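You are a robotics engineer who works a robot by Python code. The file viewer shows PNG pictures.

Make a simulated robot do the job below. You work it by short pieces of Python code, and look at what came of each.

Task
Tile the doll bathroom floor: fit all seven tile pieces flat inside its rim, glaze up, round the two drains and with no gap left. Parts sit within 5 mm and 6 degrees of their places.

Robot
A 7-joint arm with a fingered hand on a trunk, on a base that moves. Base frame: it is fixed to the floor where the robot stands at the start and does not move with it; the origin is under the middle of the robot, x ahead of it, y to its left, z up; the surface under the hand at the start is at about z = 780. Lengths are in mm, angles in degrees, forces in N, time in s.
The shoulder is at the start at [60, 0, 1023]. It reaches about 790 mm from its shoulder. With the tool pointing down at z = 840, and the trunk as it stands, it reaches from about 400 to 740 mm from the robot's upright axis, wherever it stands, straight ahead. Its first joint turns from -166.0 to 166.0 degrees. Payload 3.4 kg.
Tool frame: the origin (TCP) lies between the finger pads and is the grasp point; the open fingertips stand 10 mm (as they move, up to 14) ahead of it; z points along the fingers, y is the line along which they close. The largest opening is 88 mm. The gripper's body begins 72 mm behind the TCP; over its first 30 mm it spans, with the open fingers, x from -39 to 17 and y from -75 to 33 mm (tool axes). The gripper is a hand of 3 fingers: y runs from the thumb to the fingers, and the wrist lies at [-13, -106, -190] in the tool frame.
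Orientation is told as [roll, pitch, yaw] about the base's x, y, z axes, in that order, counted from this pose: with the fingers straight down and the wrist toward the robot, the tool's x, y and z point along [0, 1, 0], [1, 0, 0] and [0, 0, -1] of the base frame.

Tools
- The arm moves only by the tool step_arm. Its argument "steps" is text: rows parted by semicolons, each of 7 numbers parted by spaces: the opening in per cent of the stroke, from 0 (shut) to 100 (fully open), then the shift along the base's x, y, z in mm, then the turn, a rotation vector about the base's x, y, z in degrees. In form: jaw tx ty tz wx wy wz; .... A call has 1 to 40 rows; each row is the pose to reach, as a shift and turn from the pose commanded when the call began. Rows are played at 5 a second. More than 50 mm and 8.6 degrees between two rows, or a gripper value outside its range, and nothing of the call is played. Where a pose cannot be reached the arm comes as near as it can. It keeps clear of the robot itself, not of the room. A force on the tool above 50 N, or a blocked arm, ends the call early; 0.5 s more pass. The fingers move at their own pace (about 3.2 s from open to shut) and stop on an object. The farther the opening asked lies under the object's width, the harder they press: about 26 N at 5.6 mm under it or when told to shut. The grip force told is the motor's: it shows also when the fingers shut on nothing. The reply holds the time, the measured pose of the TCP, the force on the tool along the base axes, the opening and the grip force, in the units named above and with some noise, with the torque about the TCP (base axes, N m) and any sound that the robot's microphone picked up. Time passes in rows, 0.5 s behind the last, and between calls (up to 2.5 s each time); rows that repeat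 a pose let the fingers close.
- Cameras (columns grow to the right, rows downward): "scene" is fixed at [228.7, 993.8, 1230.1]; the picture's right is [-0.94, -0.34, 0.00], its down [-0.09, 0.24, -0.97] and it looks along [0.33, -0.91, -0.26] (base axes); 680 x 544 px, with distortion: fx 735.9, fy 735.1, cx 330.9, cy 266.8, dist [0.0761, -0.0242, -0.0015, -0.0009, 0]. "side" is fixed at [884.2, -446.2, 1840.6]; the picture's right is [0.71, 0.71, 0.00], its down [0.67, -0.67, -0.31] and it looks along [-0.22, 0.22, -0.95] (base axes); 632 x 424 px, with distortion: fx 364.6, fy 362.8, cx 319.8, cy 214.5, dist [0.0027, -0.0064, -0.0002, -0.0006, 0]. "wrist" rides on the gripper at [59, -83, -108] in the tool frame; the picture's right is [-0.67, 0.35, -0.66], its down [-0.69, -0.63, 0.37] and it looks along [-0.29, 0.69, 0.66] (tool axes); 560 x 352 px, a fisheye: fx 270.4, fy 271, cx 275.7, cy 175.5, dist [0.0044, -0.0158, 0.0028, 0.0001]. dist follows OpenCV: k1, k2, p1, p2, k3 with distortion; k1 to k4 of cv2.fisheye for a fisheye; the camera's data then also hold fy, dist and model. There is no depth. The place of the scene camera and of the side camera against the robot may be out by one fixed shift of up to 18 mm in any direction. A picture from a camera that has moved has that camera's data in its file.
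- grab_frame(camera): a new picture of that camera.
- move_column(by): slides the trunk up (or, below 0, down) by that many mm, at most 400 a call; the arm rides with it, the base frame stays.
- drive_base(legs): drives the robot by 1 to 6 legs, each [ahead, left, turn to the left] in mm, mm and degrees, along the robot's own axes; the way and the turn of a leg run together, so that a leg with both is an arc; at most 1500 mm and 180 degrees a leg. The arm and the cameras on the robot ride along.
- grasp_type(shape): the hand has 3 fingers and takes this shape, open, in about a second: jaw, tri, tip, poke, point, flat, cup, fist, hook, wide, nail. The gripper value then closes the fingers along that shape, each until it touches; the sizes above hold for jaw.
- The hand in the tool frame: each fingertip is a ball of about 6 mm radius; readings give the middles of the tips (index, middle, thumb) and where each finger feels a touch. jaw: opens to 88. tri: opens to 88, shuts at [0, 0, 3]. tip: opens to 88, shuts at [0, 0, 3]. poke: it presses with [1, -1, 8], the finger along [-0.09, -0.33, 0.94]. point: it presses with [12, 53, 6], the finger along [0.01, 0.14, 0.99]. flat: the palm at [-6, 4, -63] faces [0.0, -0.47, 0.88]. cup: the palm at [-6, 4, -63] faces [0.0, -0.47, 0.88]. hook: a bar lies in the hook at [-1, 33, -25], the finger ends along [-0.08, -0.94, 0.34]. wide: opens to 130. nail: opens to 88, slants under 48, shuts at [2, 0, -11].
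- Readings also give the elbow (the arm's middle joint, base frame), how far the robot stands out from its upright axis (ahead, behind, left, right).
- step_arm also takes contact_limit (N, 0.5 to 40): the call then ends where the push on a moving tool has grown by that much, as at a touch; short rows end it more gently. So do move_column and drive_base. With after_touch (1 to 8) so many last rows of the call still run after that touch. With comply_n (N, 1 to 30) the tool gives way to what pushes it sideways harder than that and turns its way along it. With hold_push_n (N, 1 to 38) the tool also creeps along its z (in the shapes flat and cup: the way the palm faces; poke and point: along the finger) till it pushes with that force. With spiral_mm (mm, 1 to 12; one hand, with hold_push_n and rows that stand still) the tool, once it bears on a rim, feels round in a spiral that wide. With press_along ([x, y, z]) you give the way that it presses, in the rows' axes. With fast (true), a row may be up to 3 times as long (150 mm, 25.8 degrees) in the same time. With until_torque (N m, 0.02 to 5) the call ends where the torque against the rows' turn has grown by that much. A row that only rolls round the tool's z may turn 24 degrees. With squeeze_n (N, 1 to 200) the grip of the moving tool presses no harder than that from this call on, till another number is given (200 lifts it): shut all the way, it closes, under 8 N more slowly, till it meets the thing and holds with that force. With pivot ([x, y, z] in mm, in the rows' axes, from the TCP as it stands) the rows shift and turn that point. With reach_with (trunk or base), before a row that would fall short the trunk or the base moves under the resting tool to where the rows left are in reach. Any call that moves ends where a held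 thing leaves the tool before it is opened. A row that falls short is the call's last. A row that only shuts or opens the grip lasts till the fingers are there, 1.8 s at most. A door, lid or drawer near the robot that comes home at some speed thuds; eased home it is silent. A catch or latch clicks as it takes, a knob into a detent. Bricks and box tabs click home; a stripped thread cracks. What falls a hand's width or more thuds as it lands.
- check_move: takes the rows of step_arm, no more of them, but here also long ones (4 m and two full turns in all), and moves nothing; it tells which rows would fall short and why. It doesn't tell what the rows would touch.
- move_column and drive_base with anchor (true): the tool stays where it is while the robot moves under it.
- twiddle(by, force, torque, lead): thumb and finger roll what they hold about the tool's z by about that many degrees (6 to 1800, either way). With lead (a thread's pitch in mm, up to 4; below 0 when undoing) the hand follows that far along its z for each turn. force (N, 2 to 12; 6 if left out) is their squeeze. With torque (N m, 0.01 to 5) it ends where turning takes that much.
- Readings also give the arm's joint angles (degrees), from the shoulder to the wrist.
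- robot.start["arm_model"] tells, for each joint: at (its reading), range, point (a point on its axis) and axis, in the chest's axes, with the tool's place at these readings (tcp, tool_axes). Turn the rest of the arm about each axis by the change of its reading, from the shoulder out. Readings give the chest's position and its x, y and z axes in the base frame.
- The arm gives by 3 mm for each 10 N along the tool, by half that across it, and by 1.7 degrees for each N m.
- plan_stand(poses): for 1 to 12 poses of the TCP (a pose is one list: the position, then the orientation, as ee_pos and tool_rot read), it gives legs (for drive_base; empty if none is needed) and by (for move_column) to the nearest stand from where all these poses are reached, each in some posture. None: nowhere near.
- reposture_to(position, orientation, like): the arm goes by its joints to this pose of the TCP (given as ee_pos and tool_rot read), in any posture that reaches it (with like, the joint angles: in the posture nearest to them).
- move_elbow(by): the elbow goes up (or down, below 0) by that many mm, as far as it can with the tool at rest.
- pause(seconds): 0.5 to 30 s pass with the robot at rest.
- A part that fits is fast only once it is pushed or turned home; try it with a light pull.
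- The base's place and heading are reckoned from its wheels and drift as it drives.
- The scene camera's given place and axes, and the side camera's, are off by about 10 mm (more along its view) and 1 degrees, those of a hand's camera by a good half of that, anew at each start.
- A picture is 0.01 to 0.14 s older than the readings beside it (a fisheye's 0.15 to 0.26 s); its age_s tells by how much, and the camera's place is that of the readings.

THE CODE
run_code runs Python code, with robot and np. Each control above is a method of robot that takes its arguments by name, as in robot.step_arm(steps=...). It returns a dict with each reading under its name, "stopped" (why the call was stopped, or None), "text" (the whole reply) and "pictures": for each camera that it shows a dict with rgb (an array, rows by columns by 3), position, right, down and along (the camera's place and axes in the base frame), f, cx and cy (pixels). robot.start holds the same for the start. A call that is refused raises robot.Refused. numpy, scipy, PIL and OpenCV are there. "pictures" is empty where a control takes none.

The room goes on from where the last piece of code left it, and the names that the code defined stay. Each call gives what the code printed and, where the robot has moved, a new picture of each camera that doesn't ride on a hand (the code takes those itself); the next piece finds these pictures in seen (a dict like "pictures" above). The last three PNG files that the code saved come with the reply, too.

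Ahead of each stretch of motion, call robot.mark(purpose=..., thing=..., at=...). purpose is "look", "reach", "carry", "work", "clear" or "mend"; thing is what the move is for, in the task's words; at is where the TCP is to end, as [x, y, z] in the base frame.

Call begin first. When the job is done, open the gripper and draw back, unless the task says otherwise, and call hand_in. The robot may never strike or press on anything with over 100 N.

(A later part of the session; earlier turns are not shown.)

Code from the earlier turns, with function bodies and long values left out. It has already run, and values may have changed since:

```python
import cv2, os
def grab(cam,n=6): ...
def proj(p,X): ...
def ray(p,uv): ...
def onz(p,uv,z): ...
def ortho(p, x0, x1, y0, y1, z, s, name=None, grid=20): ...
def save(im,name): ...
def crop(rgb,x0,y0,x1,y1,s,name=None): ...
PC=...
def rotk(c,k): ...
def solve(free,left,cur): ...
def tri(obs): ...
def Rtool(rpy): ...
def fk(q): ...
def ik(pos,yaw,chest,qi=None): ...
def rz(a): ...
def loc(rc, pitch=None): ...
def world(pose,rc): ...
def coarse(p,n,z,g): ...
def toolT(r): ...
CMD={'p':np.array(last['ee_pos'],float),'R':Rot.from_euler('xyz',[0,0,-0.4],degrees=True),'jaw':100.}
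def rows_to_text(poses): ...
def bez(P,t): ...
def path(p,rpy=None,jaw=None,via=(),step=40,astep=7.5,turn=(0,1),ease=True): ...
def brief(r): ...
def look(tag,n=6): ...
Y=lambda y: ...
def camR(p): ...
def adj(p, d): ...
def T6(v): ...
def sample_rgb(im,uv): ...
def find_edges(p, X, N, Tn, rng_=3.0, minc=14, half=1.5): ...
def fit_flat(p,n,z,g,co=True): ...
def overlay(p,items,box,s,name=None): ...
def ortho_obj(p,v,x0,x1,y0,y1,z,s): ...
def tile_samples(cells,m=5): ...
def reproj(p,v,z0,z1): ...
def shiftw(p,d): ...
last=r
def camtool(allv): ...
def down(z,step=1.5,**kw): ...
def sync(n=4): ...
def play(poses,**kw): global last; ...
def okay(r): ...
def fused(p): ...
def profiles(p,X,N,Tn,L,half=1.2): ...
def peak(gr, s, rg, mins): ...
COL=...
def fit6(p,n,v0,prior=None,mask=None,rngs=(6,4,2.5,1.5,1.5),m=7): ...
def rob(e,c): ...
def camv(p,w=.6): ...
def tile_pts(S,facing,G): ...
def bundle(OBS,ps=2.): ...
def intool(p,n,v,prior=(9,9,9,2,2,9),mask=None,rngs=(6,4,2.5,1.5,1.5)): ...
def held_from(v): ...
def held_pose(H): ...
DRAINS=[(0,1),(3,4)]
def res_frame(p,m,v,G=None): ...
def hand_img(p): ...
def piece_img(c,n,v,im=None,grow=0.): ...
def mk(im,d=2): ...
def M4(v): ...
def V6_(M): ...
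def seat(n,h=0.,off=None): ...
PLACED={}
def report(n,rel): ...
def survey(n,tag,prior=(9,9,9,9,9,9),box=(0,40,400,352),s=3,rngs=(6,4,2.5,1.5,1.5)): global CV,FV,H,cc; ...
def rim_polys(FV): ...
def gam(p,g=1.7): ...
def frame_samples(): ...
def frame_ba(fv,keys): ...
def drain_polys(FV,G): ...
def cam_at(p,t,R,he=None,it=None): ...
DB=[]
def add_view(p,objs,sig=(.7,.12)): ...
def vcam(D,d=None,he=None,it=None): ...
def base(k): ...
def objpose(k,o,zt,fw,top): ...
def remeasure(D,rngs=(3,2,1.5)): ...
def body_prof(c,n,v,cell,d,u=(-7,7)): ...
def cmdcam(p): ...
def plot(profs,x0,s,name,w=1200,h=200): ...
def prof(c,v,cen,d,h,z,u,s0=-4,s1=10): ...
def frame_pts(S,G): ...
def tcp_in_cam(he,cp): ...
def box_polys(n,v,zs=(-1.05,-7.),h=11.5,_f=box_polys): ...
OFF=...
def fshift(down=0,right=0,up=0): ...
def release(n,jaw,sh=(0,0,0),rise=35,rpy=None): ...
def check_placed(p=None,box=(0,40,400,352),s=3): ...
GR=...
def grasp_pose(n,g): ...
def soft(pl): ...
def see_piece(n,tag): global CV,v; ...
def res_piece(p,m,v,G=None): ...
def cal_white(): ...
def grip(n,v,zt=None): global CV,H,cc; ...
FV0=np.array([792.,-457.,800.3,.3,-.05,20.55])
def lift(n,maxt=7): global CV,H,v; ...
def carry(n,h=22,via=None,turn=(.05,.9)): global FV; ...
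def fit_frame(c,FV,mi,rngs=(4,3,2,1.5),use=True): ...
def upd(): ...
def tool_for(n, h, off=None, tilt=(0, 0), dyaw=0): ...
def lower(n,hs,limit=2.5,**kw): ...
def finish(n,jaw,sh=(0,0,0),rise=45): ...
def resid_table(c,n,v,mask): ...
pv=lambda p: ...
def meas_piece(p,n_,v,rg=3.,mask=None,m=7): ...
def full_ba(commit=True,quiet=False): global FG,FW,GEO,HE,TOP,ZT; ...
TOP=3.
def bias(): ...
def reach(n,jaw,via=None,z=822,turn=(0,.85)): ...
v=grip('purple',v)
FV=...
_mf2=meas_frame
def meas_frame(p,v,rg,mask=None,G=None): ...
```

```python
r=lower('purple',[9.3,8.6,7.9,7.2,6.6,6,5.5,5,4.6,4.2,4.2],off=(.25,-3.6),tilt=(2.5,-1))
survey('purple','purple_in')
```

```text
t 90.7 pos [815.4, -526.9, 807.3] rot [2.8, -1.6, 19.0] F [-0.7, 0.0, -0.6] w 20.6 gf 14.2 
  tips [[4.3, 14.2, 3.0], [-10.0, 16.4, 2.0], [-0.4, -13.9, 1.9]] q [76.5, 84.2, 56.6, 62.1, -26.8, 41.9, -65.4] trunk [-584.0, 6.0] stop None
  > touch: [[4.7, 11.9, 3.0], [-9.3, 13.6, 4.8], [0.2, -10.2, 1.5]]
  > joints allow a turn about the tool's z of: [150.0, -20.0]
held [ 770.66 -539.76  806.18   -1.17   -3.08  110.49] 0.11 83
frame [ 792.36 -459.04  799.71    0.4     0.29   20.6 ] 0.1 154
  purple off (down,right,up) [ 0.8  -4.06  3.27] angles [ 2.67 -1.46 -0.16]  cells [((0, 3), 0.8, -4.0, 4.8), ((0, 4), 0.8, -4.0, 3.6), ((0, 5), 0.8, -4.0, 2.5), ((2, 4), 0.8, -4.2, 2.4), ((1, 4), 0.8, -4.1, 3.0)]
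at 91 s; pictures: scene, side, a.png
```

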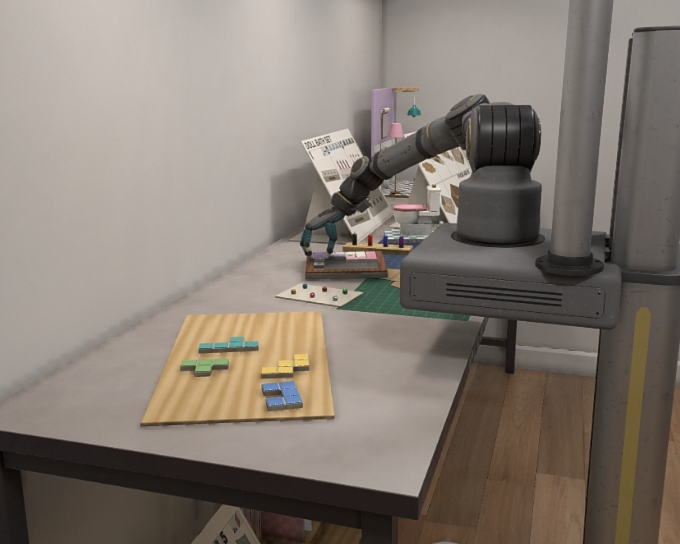

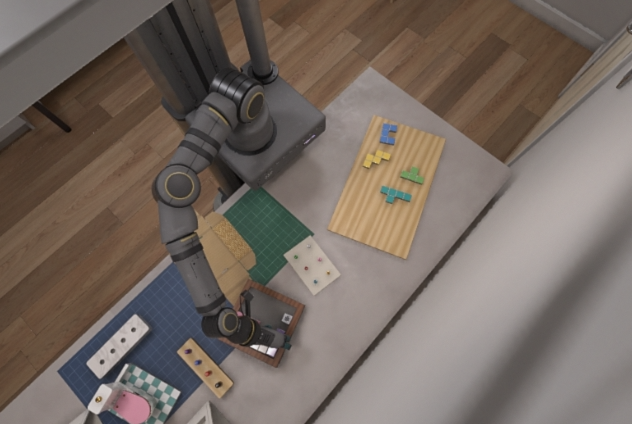

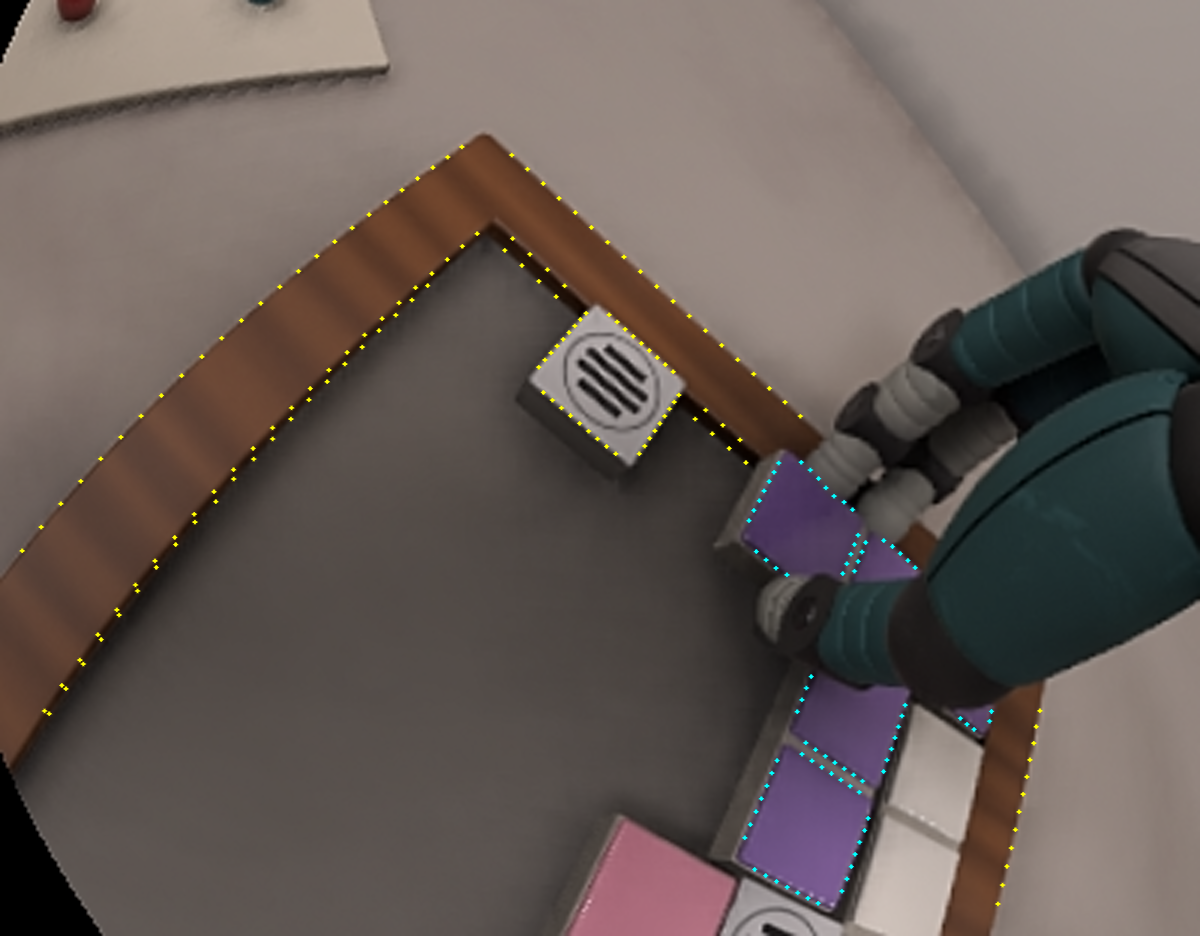

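```python
def slide(down,right,up=0,n=6,dyaw=0,limit=3):
    p=CMD['p'].copy();d=fshift(down,right,up);R_=CMD['R']
    return play([(CMD['jaw'],p+d*min(1,k/n),Y(dyaw*min(1,k/n))*R_) for k in range(1,n+2)],contact_limit=limit)
r=slide(-.8,4.2,.3)
survey('purple','purple_in2');check_placed()
```

```text
t 92.2 pos [818.5, -529.5, 809.1] rot [2.7, -1.6, 19.0] F [-0.1, 0.5, 0.2] w 21.2 gf 14.1 
  tips [[4.3, 14.2, 3.0], [-10.6, 16.2, 1.9], [-1.3, -15.8, 2.2]] q [75.7, 84.9, 56.7, 60.1, -26.6, 42.9, -65.9] trunk [-584.0, 6.0] stop None
  > touch: [[4.9, 11.8, 2.9], [-11.1, 13.4, 4.3], [-0.9, -10.8, 2.7]]
  > joints allow a turn about the tool's z of: [150.0, -20.0]
held [ 772.92 -544.16  806.07   -1.81   -4.5   111.37] 0.12 83
frame [ 792.64 -459.46  799.91    0.35    0.34   20.66] 0.1 157
  purple off (down,right,up) [ 0.09 -0.15  2.67] angles [ 4.15 -2.15  0.58]  cells [((0, 3), 0.4, -0.2, 4.9), ((0, 4), 0.1, -0.3, 3.2), ((0, 5), -0.2, -0.4, 1.5), ((2, 4), 0.1, 0.2, 1.4), ((1, 4), 0.1, -0.1, 2.3)]
pink not seen
white 26 0.05
  white off (down,right,up) [ 0.27  1.09 -1.06] angles [-0.34  0.13  0.99]  cells [((1, 5), 0.2, 0.3, -1.1), ((2, 5), 0.2, 0.8, -1.1), ((3, 5), 0.2, 1.2, -1.0), ((4, 5), 0.2, 1.6, -1.0), ((4, 4), 0.6, 1.6, -1.1)]
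   if flat:  white off (down,right,up) [0.79 0.13 0.  ] angles [0.   0.   1.11]  cells [((1, 5), 0.7, -0.7, 0.0), ((2, 5), 0.7, -0.2, 0.0), ((3, 5), 0.7, 0.2, 0.0), ((4, 5), 0.7, 0.7, 0.0), ((4, 4), 1.2, 0.7, 0.0)]
at 92 s; pictures: scene, side, a.png, b.png
```

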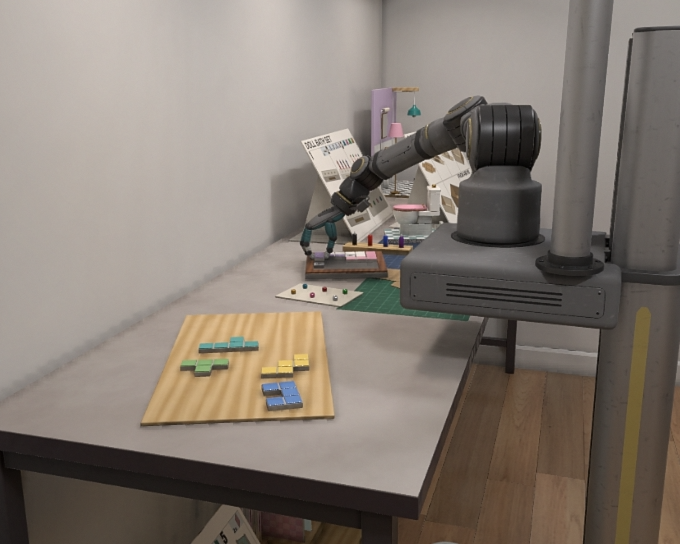

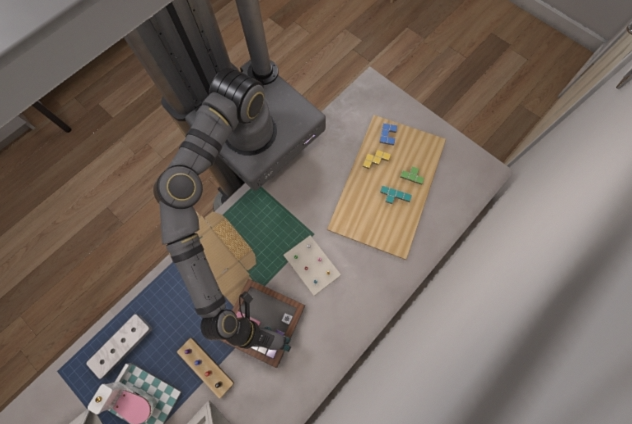

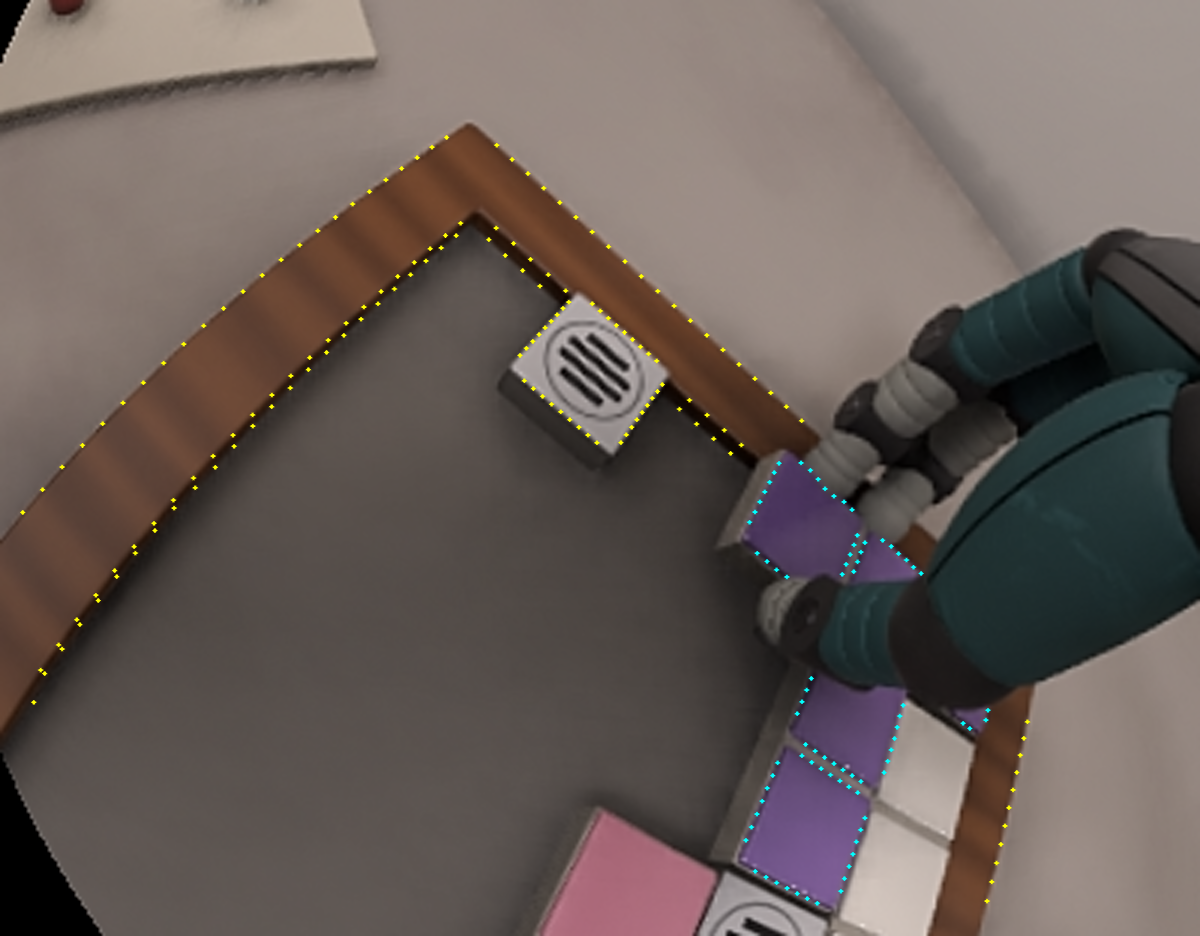

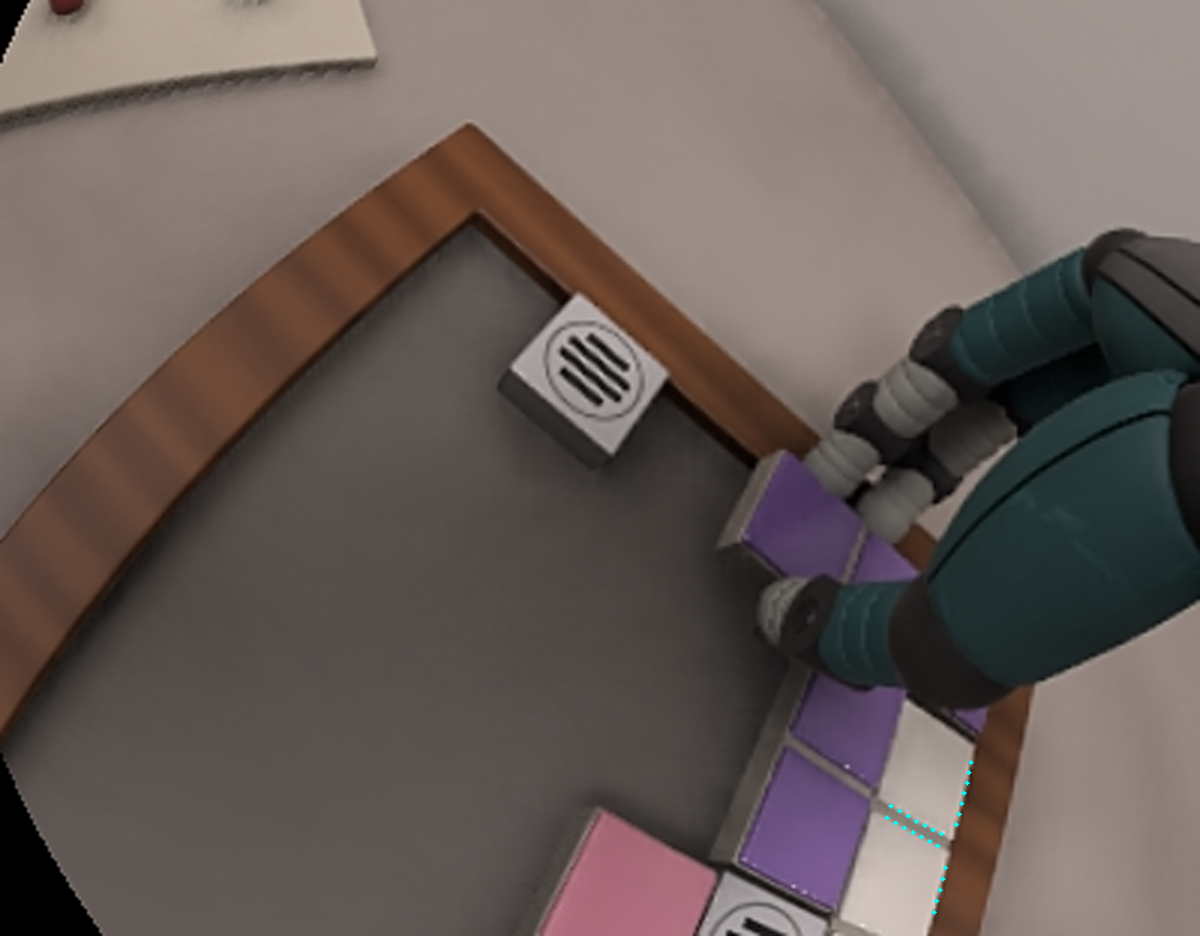

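```python
PLACED['white']=CV['flat']['white'];OFF['purple']=(0,.3)
r=finish('purple',38,(0,.9,0))
save(ortho_obj(gam(cc,1.2),FV,-155,35,-155,35,TOP,5.5),'c.png')
```

```text
t 95.0 pos [818.3, -530.5, 852.9] rot [0.1, -0.1, 19.1] F [0.4, 1.1, -0.2] w 34.4 gf 0.1 
  tips [[4.8, 21.9, 3.2], [-9.1, 23.1, 4.5], [-0.3, -23.5, 2.0]] q [77.1, 76.6, 56.3, 66.6, -26.7, 41.9, -61.7] trunk [-584.0, 6.0] stop None
  > joints allow a turn about the tool's z of: [150.0, -30.0]
frame [ 792.54 -458.85  802.52    0.58    0.11   20.6 ] 0.1 150
pink not seen
white 56 0.08
  white off (down,right,up) [0.88 0.45 0.45] angles [ 0.53 -0.26  0.52]  cells [((1, 5), 0.8, 0.1, 0.6), ((2, 5), 0.8, 0.3, 0.5), ((3, 5), 0.8, 0.5, 0.4), ((4, 5), 0.8, 0.7, 0.3), ((4, 4), 1.0, 0.7, 0.5)]
   if flat:  white off (down,right,up) [0.71 0.75 0.  ] angles [0.   0.   0.39]  cells [((1, 5), 0.7, 0.5, 0.0), ((2, 5), 0.7, 0.6, 0.0), ((3, 5), 0.7, 0.8, 0.0), ((4, 5), 0.7, 0.9, 0.0), ((4, 4), 0.8, 0.9, 0.0)]
purple 107 0.1
  purple off (down,right,up) [-0.43  0.66 -0.28] angles [ 0.51 -1.02  0.39]  cells [((0, 3), -0.3, 0.6, 0.2), ((0, 4), -0.4, 0.6, -0.0), ((0, 5), -0.6, 0.6, -0.2), ((2, 4), -0.4, 0.9, -0.9), ((1, 4), -0.4, 0.7, -0.4)]
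   if flat:  purple off (down,right,up) [-0.31  0.53  0.  ] angles [ 0.    0.   -0.12]  cells [((0, 3), -0.4, 0.6, 0.0), ((0, 4), -0.3, 0.6, 0.0), ((0, 5), -0.3, 0.6, 0.0), ((2, 4), -0.3, 0.5, 0.0), ((1, 4), -0.3, 0.5, 0.0)]
at 95 s; pictures: scene, side, a.png, b.png, c.png
```

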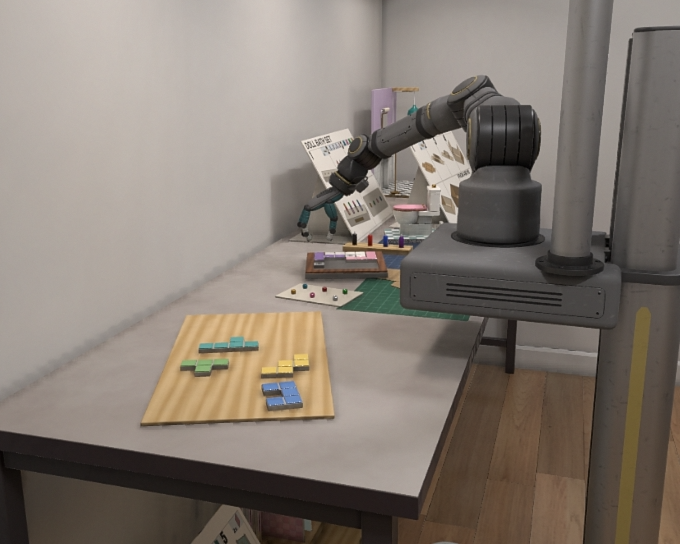

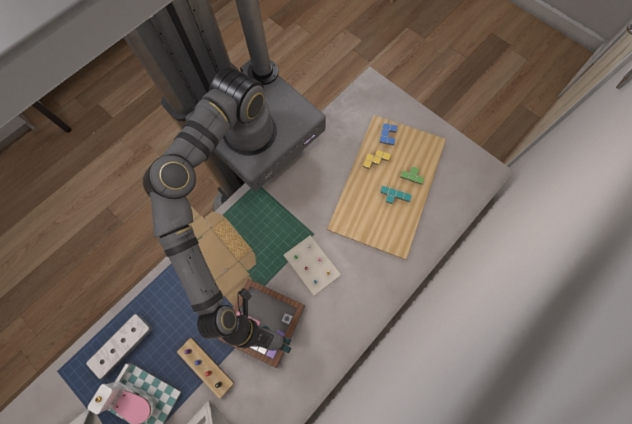

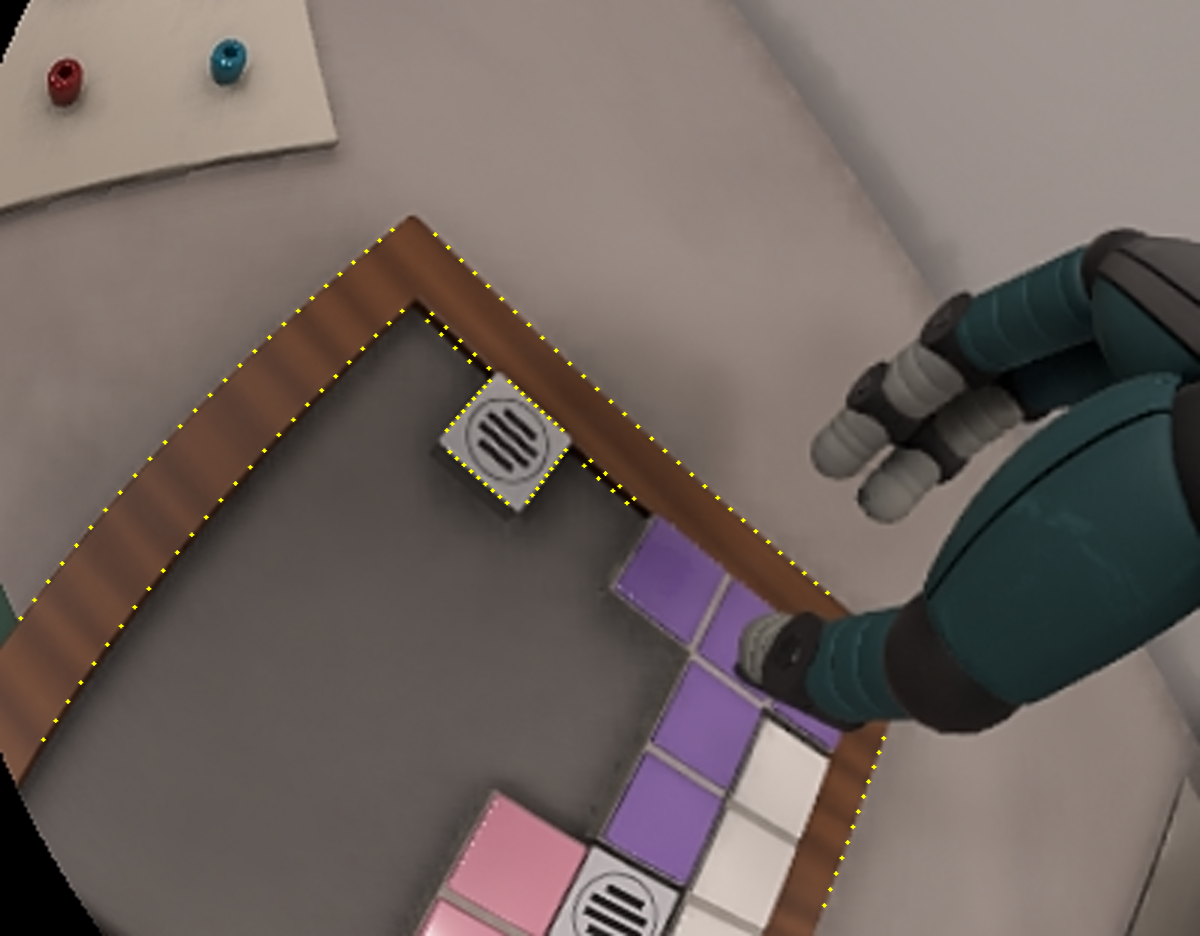

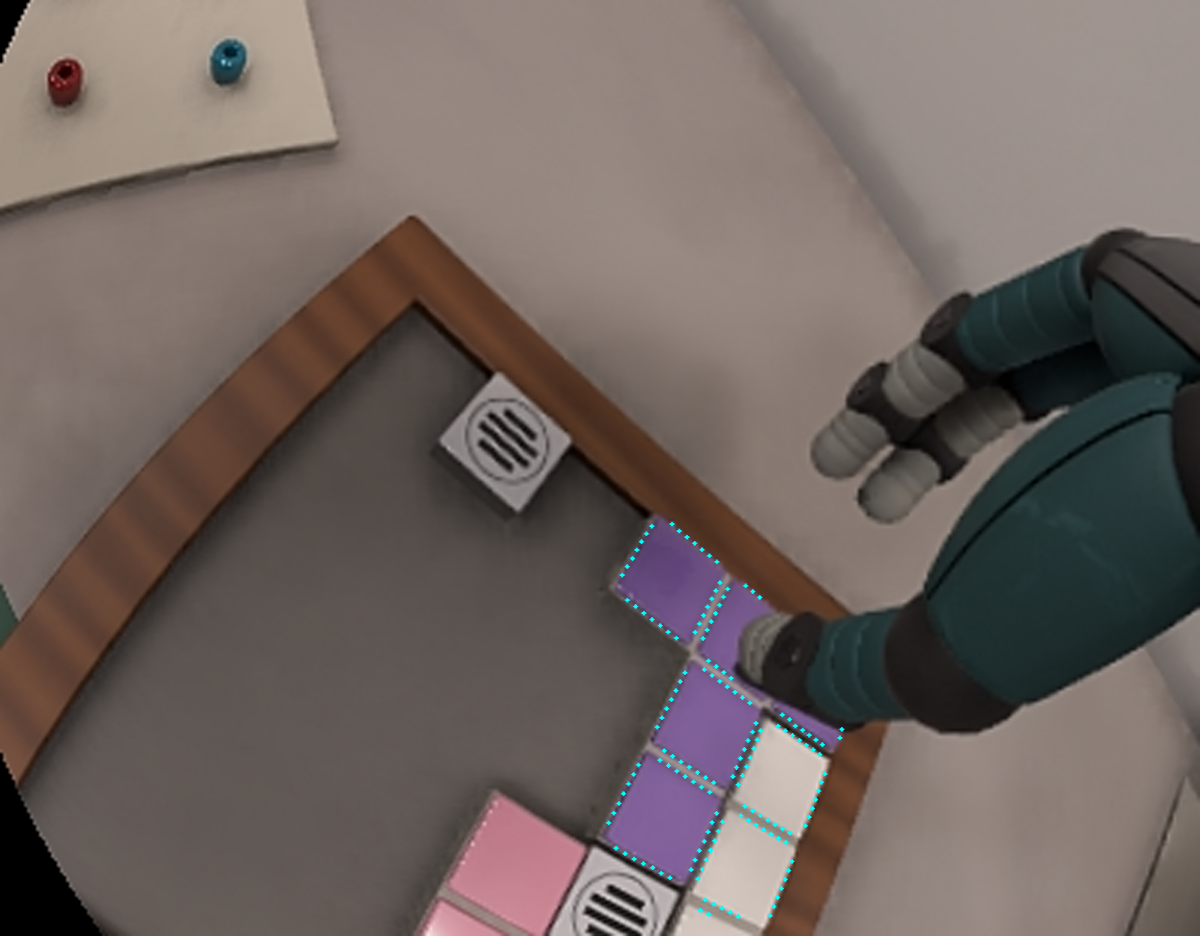

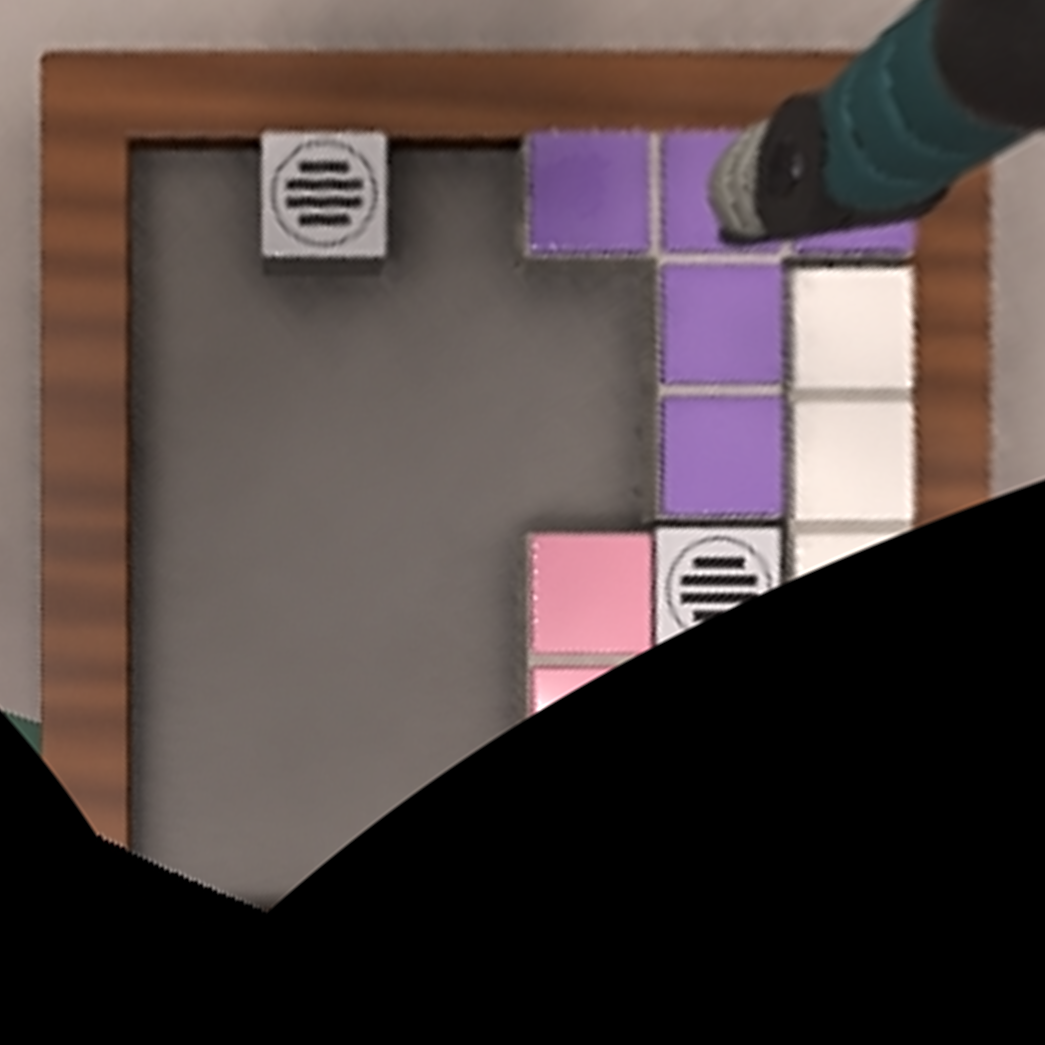

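```python
def keep(ns):
    for n in ns: PLACED[n]=CV['flat'][n]
keep(['white','purple'])
FV0=np.array([792.,-457.8,800.6,.45,0,20.55])
GR['teal']=((1-3.8/24,0),-90,23)
reach('teal',45,via=[[860,-300,900]])
c=cmdcam(CV);print(sample_rgb(c['rgb'],proj(c,np.c_[world(v[[0,1,5]],PC['teal']),np.full(5,v[2])])[None]))
```

```text
[782.77  19.3 ] -64.91851256105663 19 every row is in reach
fingertips at the last pose, as now bent (base frame): [[797.0, 1.0, 787.0], [784.0, -5.0, 787.0], [773.0, 40.0, 788.0]]
t 99.7 pos [782.4, 19.4, 822.8] rot [0.0, -0.1, -64.9] F [0.4, -1.0, -0.5] w 39.4 gf 0.0 
  tips [[4.5, 26.2, 3.7], [-10.3, 26.5, 2.8], [0.1, -26.2, 3.0]] q [-84.1, 84.6, -67.4, 82.5, 40.9, 60.3, 87.0] trunk [-584.0, 6.0] stop None
  > joints allow a turn about the tool's z of: [90.0, -280.0]
teal pose [801.08  26.32 794.16  -0.02  -0.01  24.89] err 0.16 61 
 tips in piece frame [[-15.0, -24.9, 24.1], [-29.8, -25.2, 25.0], [-19.6, 27.5, 24.9]]
[[[ 31.94  82.67  79.43]
  [ 78.66 119.36 115.92]
  [ 34.01  46.33  43.43]
  [ 33.71  29.05  24.83]
  [ 75.66 135.27 130.29]]]
at 100 s; pictures: scene, side, a.png
```

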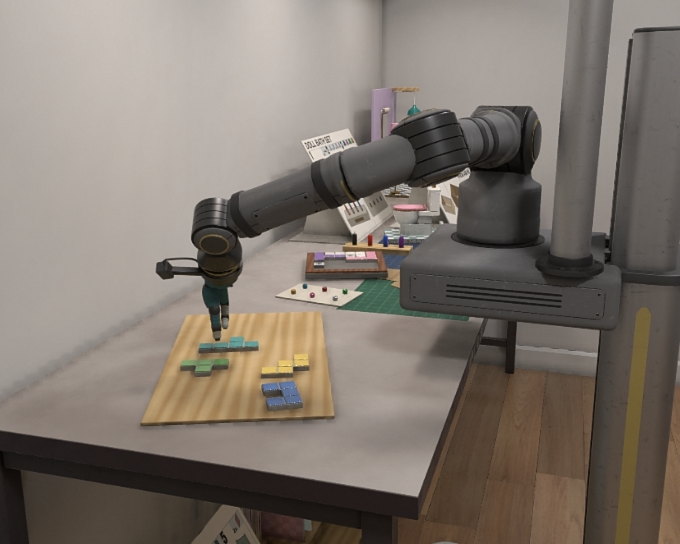

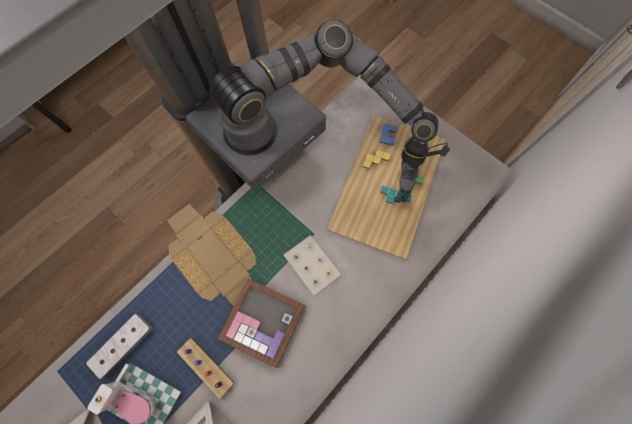

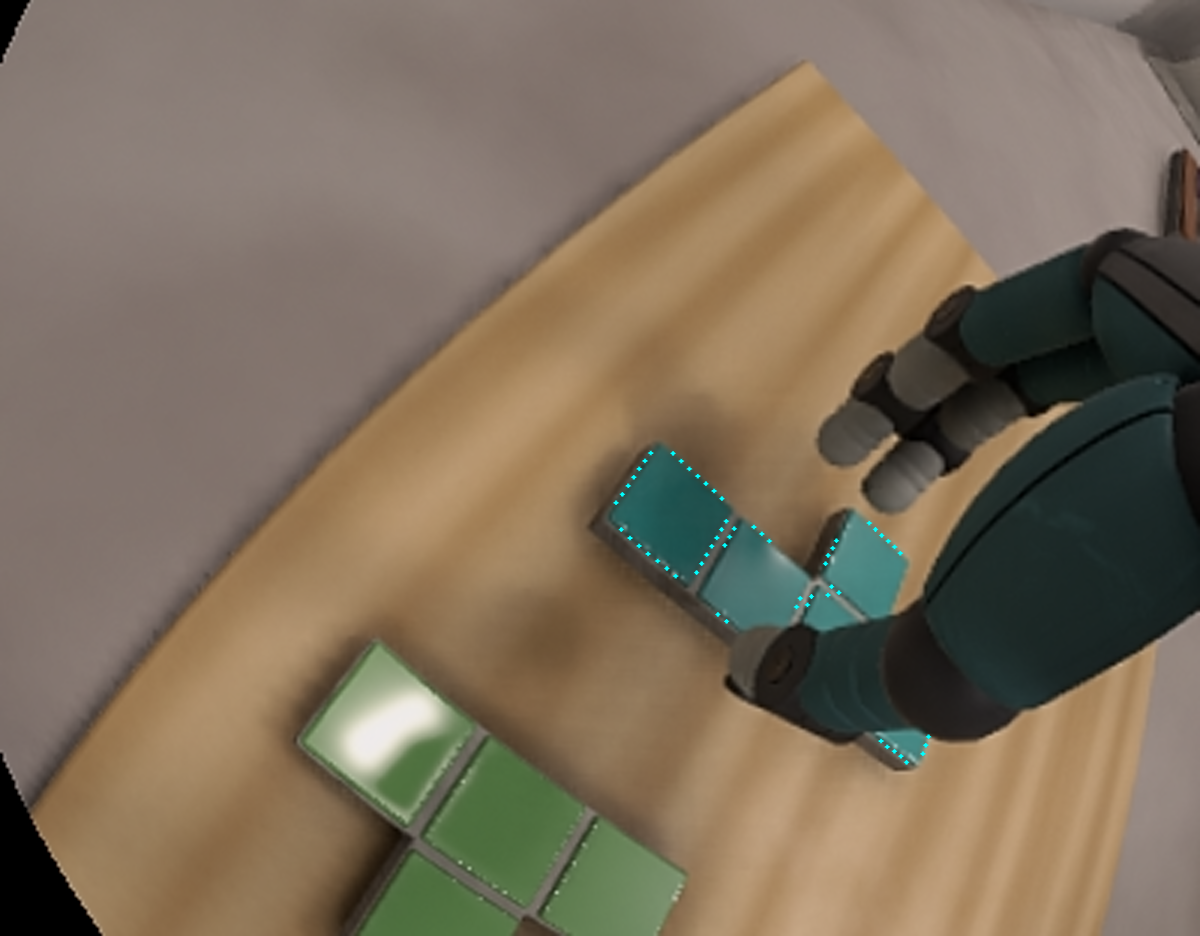

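```python
COL['teal']=[56,110,106]
def all_touch(r):
    if 'touch:' not in r['text']: return False
    return r['text'].split('touch:')[1].split('\n')[0].count('[')==4
v=grip('teal',v)
if all_touch(last):
    FV=FV0.copy();robot.mark(purpose='carry',thing='teal tile piece',at=list(tool_for('teal',4)[0]))
    CMD['jaw']=16;print(lift('teal'))
```

```text
t 102.3 pos [781.1, 19.0, 796.5] rot [0.0, -0.1, -64.9] F [0.2, -0.1, 1.2] w 39.4 gf 0.1 
  tips [[4.5, 26.2, 3.7], [-10.3, 26.5, 2.8], [0.1, -26.2, 3.0]] q [-82.9, 87.4, -65.3, 80.5, 41.6, 58.6, 89.0] trunk [-584.0, 6.0] stop None
  > touch: [-, [-5.8, 25.0, 10.2], -]
  > joints allow a turn about the tool's z of: [70.0, -250.0]
t 103.7 pos [781.2, 18.7, 796.6] rot [0.0, -0.2, -64.8] F [0.1, -0.5, 1.3] w 22.3 gf 14.5 
  tips [[3.9, 16.3, 2.2], [-10.1, 17.2, 3.3], [0.6, -14.2, 1.7]] q [-82.9, 87.4, -65.3, 80.5, 41.6, 58.6, 89.0] trunk [-584.0, 6.0] stop None
  > mean force: [0.45, -0.12, 0.84]
  > touch: [[4.0, 12.5, 2.3], [-9.4, 13.0, 3.5], [-0.2, -10.3, 2.5]]
  > joints allow a turn about the tool's z of: [70.0, -250.0]
teal pose [801.06  24.68 792.54  -0.33   0.51  24.48] err 0.13 62 
 tips in piece frame [[-15.5, -13.9, 0.2], [-29.5, -14.9, -1.0], [-19.0, 16.5, 0.8]]
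t 105.0 pos [783.2, 18.0, 812.2] rot [0.0, -0.1, -64.9] F [-0.9, -0.8, 0.3] w 21.6 gf 13.7 
  tips [[4.3, 16.6, 2.7], [-10.1, 17.2, 3.3], [1.1, -14.2, 1.2]] q [-83.6, 85.3, -66.3, 82.0, 40.7, 59.4, 87.9] trunk [-584.0, 6.0] stop None
  > touch: [[4.7, 12.9, 3.4], [-10.1, 12.9, 2.5], [1.5, -9.8, 1.5]]
  > joints allow a turn about the tool's z of: [80.0, -280.0]
teal pose [801.35  24.4  810.67   0.18  -0.86  23.89] err 0.12 64 
 tips in piece frame [[-15.1, -14.0, 0.1], [-29.5, -14.9, -0.3], [-18.8, 16.7, 1.5]]
True
at 105 s; pictures: scene, side, a.png, c.png
```

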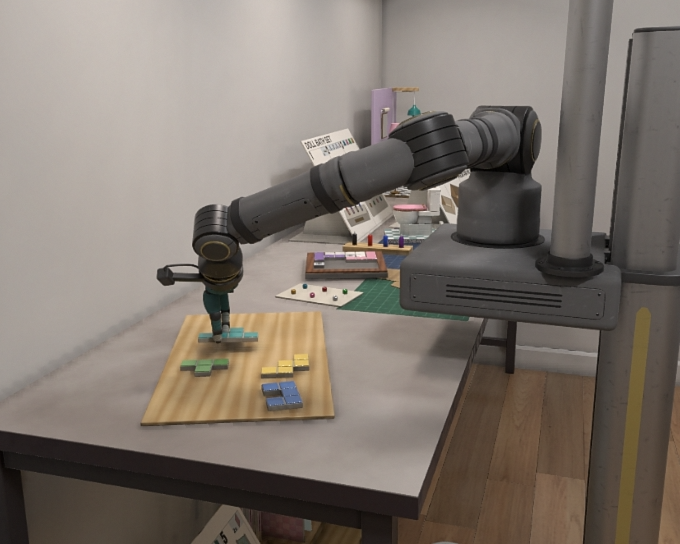

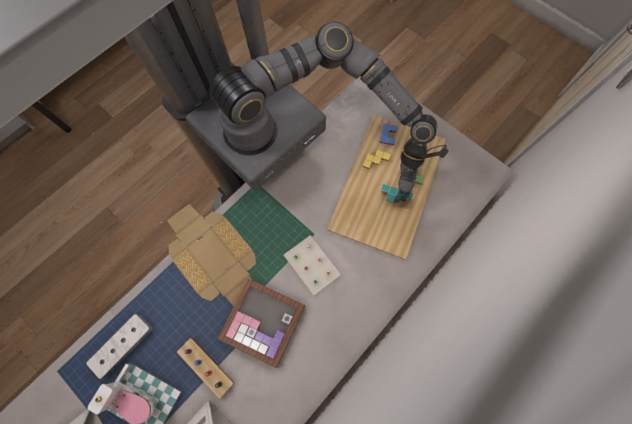

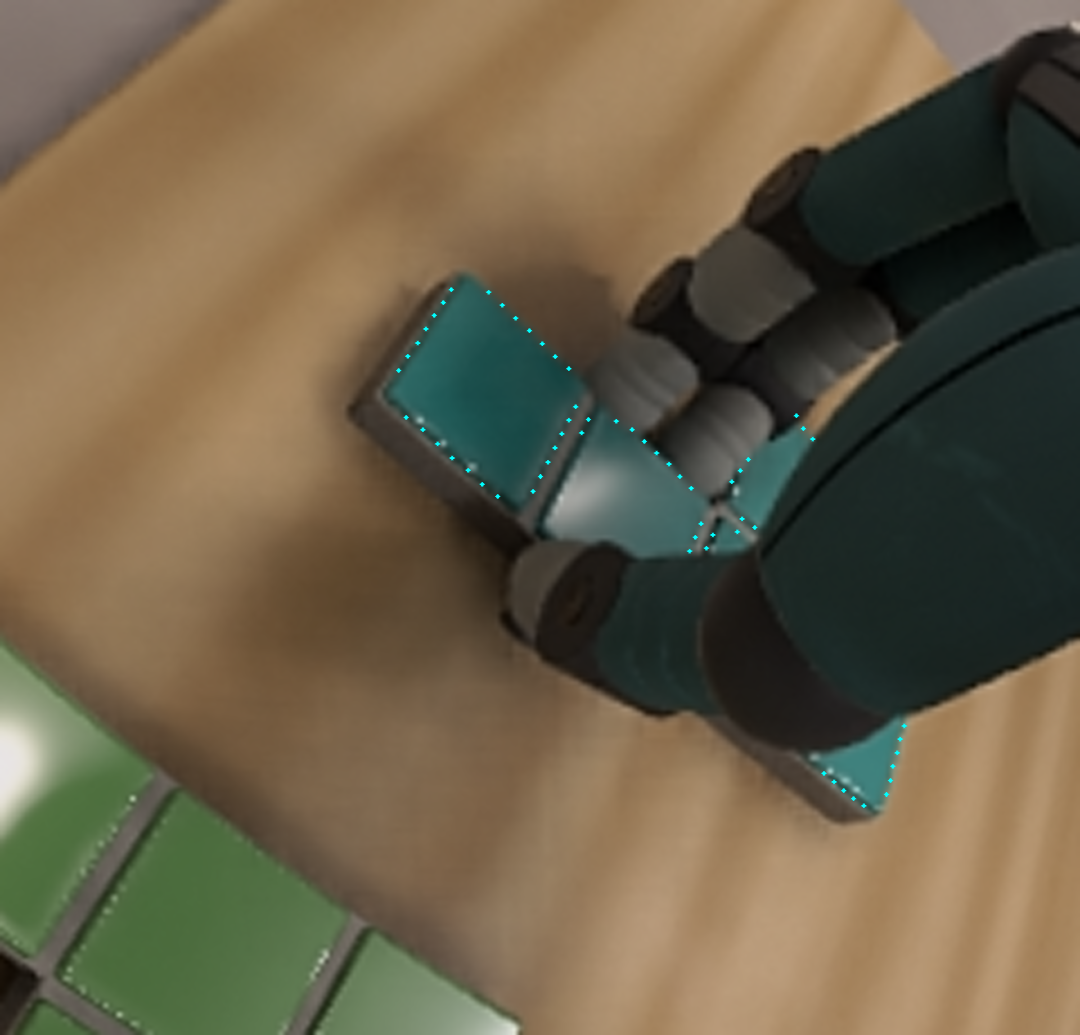

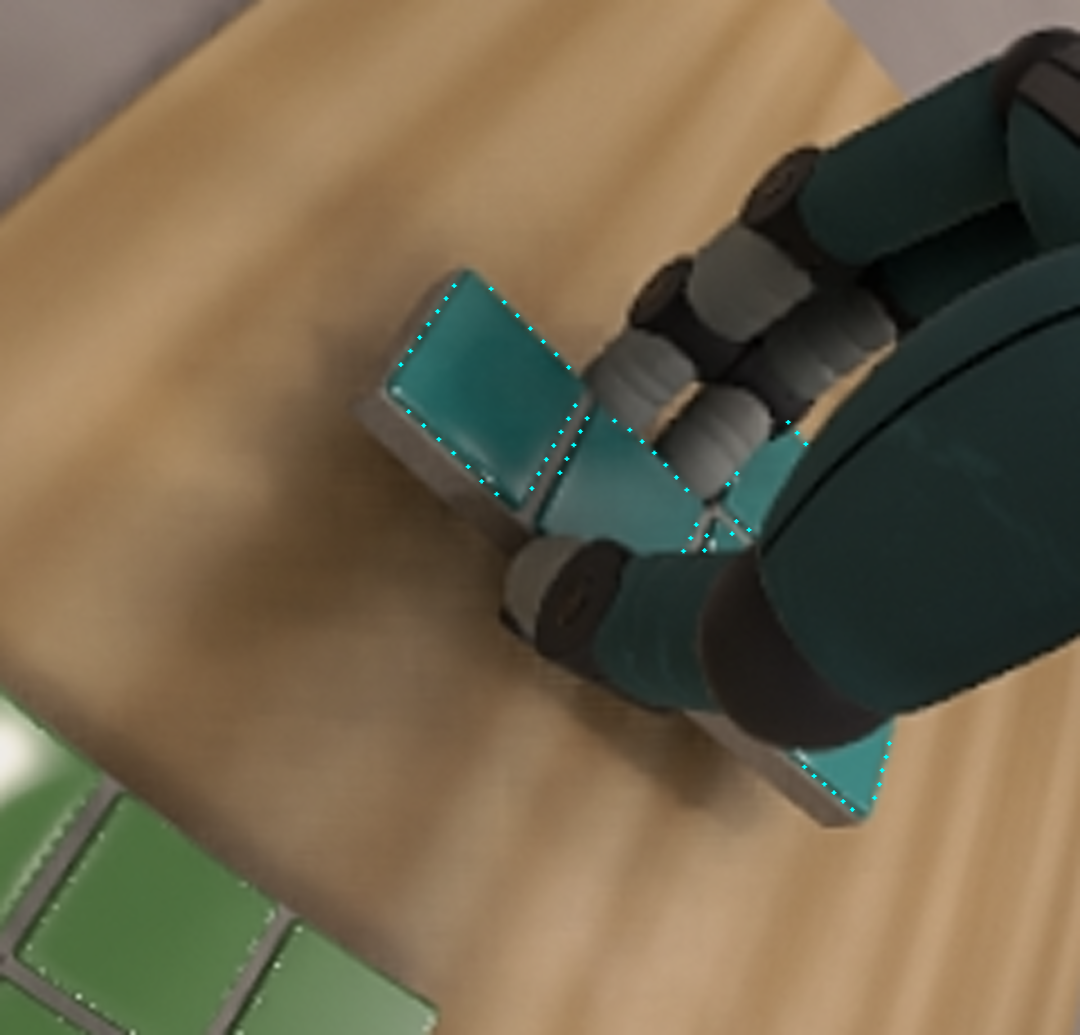

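```python
OFF['teal']=(2.,.2)
if carry('teal',via=[[850,-250,880]]): check_placed()
```

```text
18 [ 771.   -463.43  828.56] [ -0.86   0.28 -68.45] every row is in reach
fingertips at the last pose, as now bent (base frame): [[782.0, -477.0, 803.0], [768.0, -483.0, 804.0], [767.0, -450.0, 806.0]]
t 109.3 pos [769.7, -465.1, 829.9] rot [-0.7, 0.3, -68.6] F [0.4, 0.1, -0.2] w 21.5 gf 14.1 
  tips [[4.3, 16.6, 2.7], [-8.9, 16.7, 3.7], [1.0, -14.3, 2.1]] q [-12.5, 56.2, -44.5, 107.7, 45.4, 6.2, 14.2] trunk [-584.0, 6.0] stop None
  > touch: [[5.1, 12.5, 3.3], [-8.9, 12.9, 3.5], [1.4, -10.0, 2.8]]
  > joints allow a turn about the tool's z of: [120.0, -170.0]
held [ 790.51 -458.59  825.98    0.44   -0.12   20.25] 0.14 67
frame [ 792.85 -455.8   800.47    0.53   -0.08   20.65] 0.09 88
  teal off (down,right,up) [ 3.17  1.28 22.35] angles [-0.09 -0.04 -0.4 ]  cells [((0, 0), 3.1, 1.5, 22.4), ((1, 0), 3.1, 1.4, 22.3), ((2, 0), 3.1, 1.2, 22.3), ((3, 0), 3.1, 1.0, 22.3), ((2, 1), 3.3, 1.2, 22.4)]
pink not seen
white 25 0.04
  white off (down,right,up) [ 0.16 -1.56  1.67] angles [-0.88  0.35 -0.14]  cells [((1, 5), 0.2, -1.4, 1.5), ((2, 5), 0.2, -1.5, 1.6), ((3, 5), 0.2, -1.6, 1.8), ((4, 5), 0.2, -1.6, 1.9), ((4, 4), 0.1, -1.6, 1.6)]
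   if flat:  white off (down,right,up) [0.72 0.16 0.  ] angles [ 0.    0.   -0.92]  cells [((1, 5), 0.8, 0.9, 0.0), ((2, 5), 0.8, 0.5, 0.0), ((3, 5), 0.8, 0.1, 0.0), ((4, 5), 0.8, -0.3, 0.0), ((4, 4), 0.4, -0.3, 0.0)]
purple 103 0.17
  purple off (down,right,up) [-1.25 -3.28  2.79] angles [ 0.13 -0.02  0.03]  cells [((0, 3), -1.2, -3.3, 2.8), ((0, 4), -1.3, -3.3, 2.8), ((0, 5), -1.3, -3.3, 2.7), ((2, 4), -1.3, -3.3, 2.8), ((1, 4), -1.3, -3.3, 2.8)]
   if flat:  purple off (down,right,up) [-0.59  0.33  0.  ] angles [0.   0.   0.09]  cells [((0, 3), -0.6, 0.3, 0.0), ((0, 4), -0.6, 0.3, 0.0), ((0, 5), -0.6, 0.3, 0.0), ((2, 4), -0.6, 0.4, 0.0), ((1, 4), -0.6, 0.3, 0.0)]
at 109 s; pictures: scene, side, a.png, b.png
```

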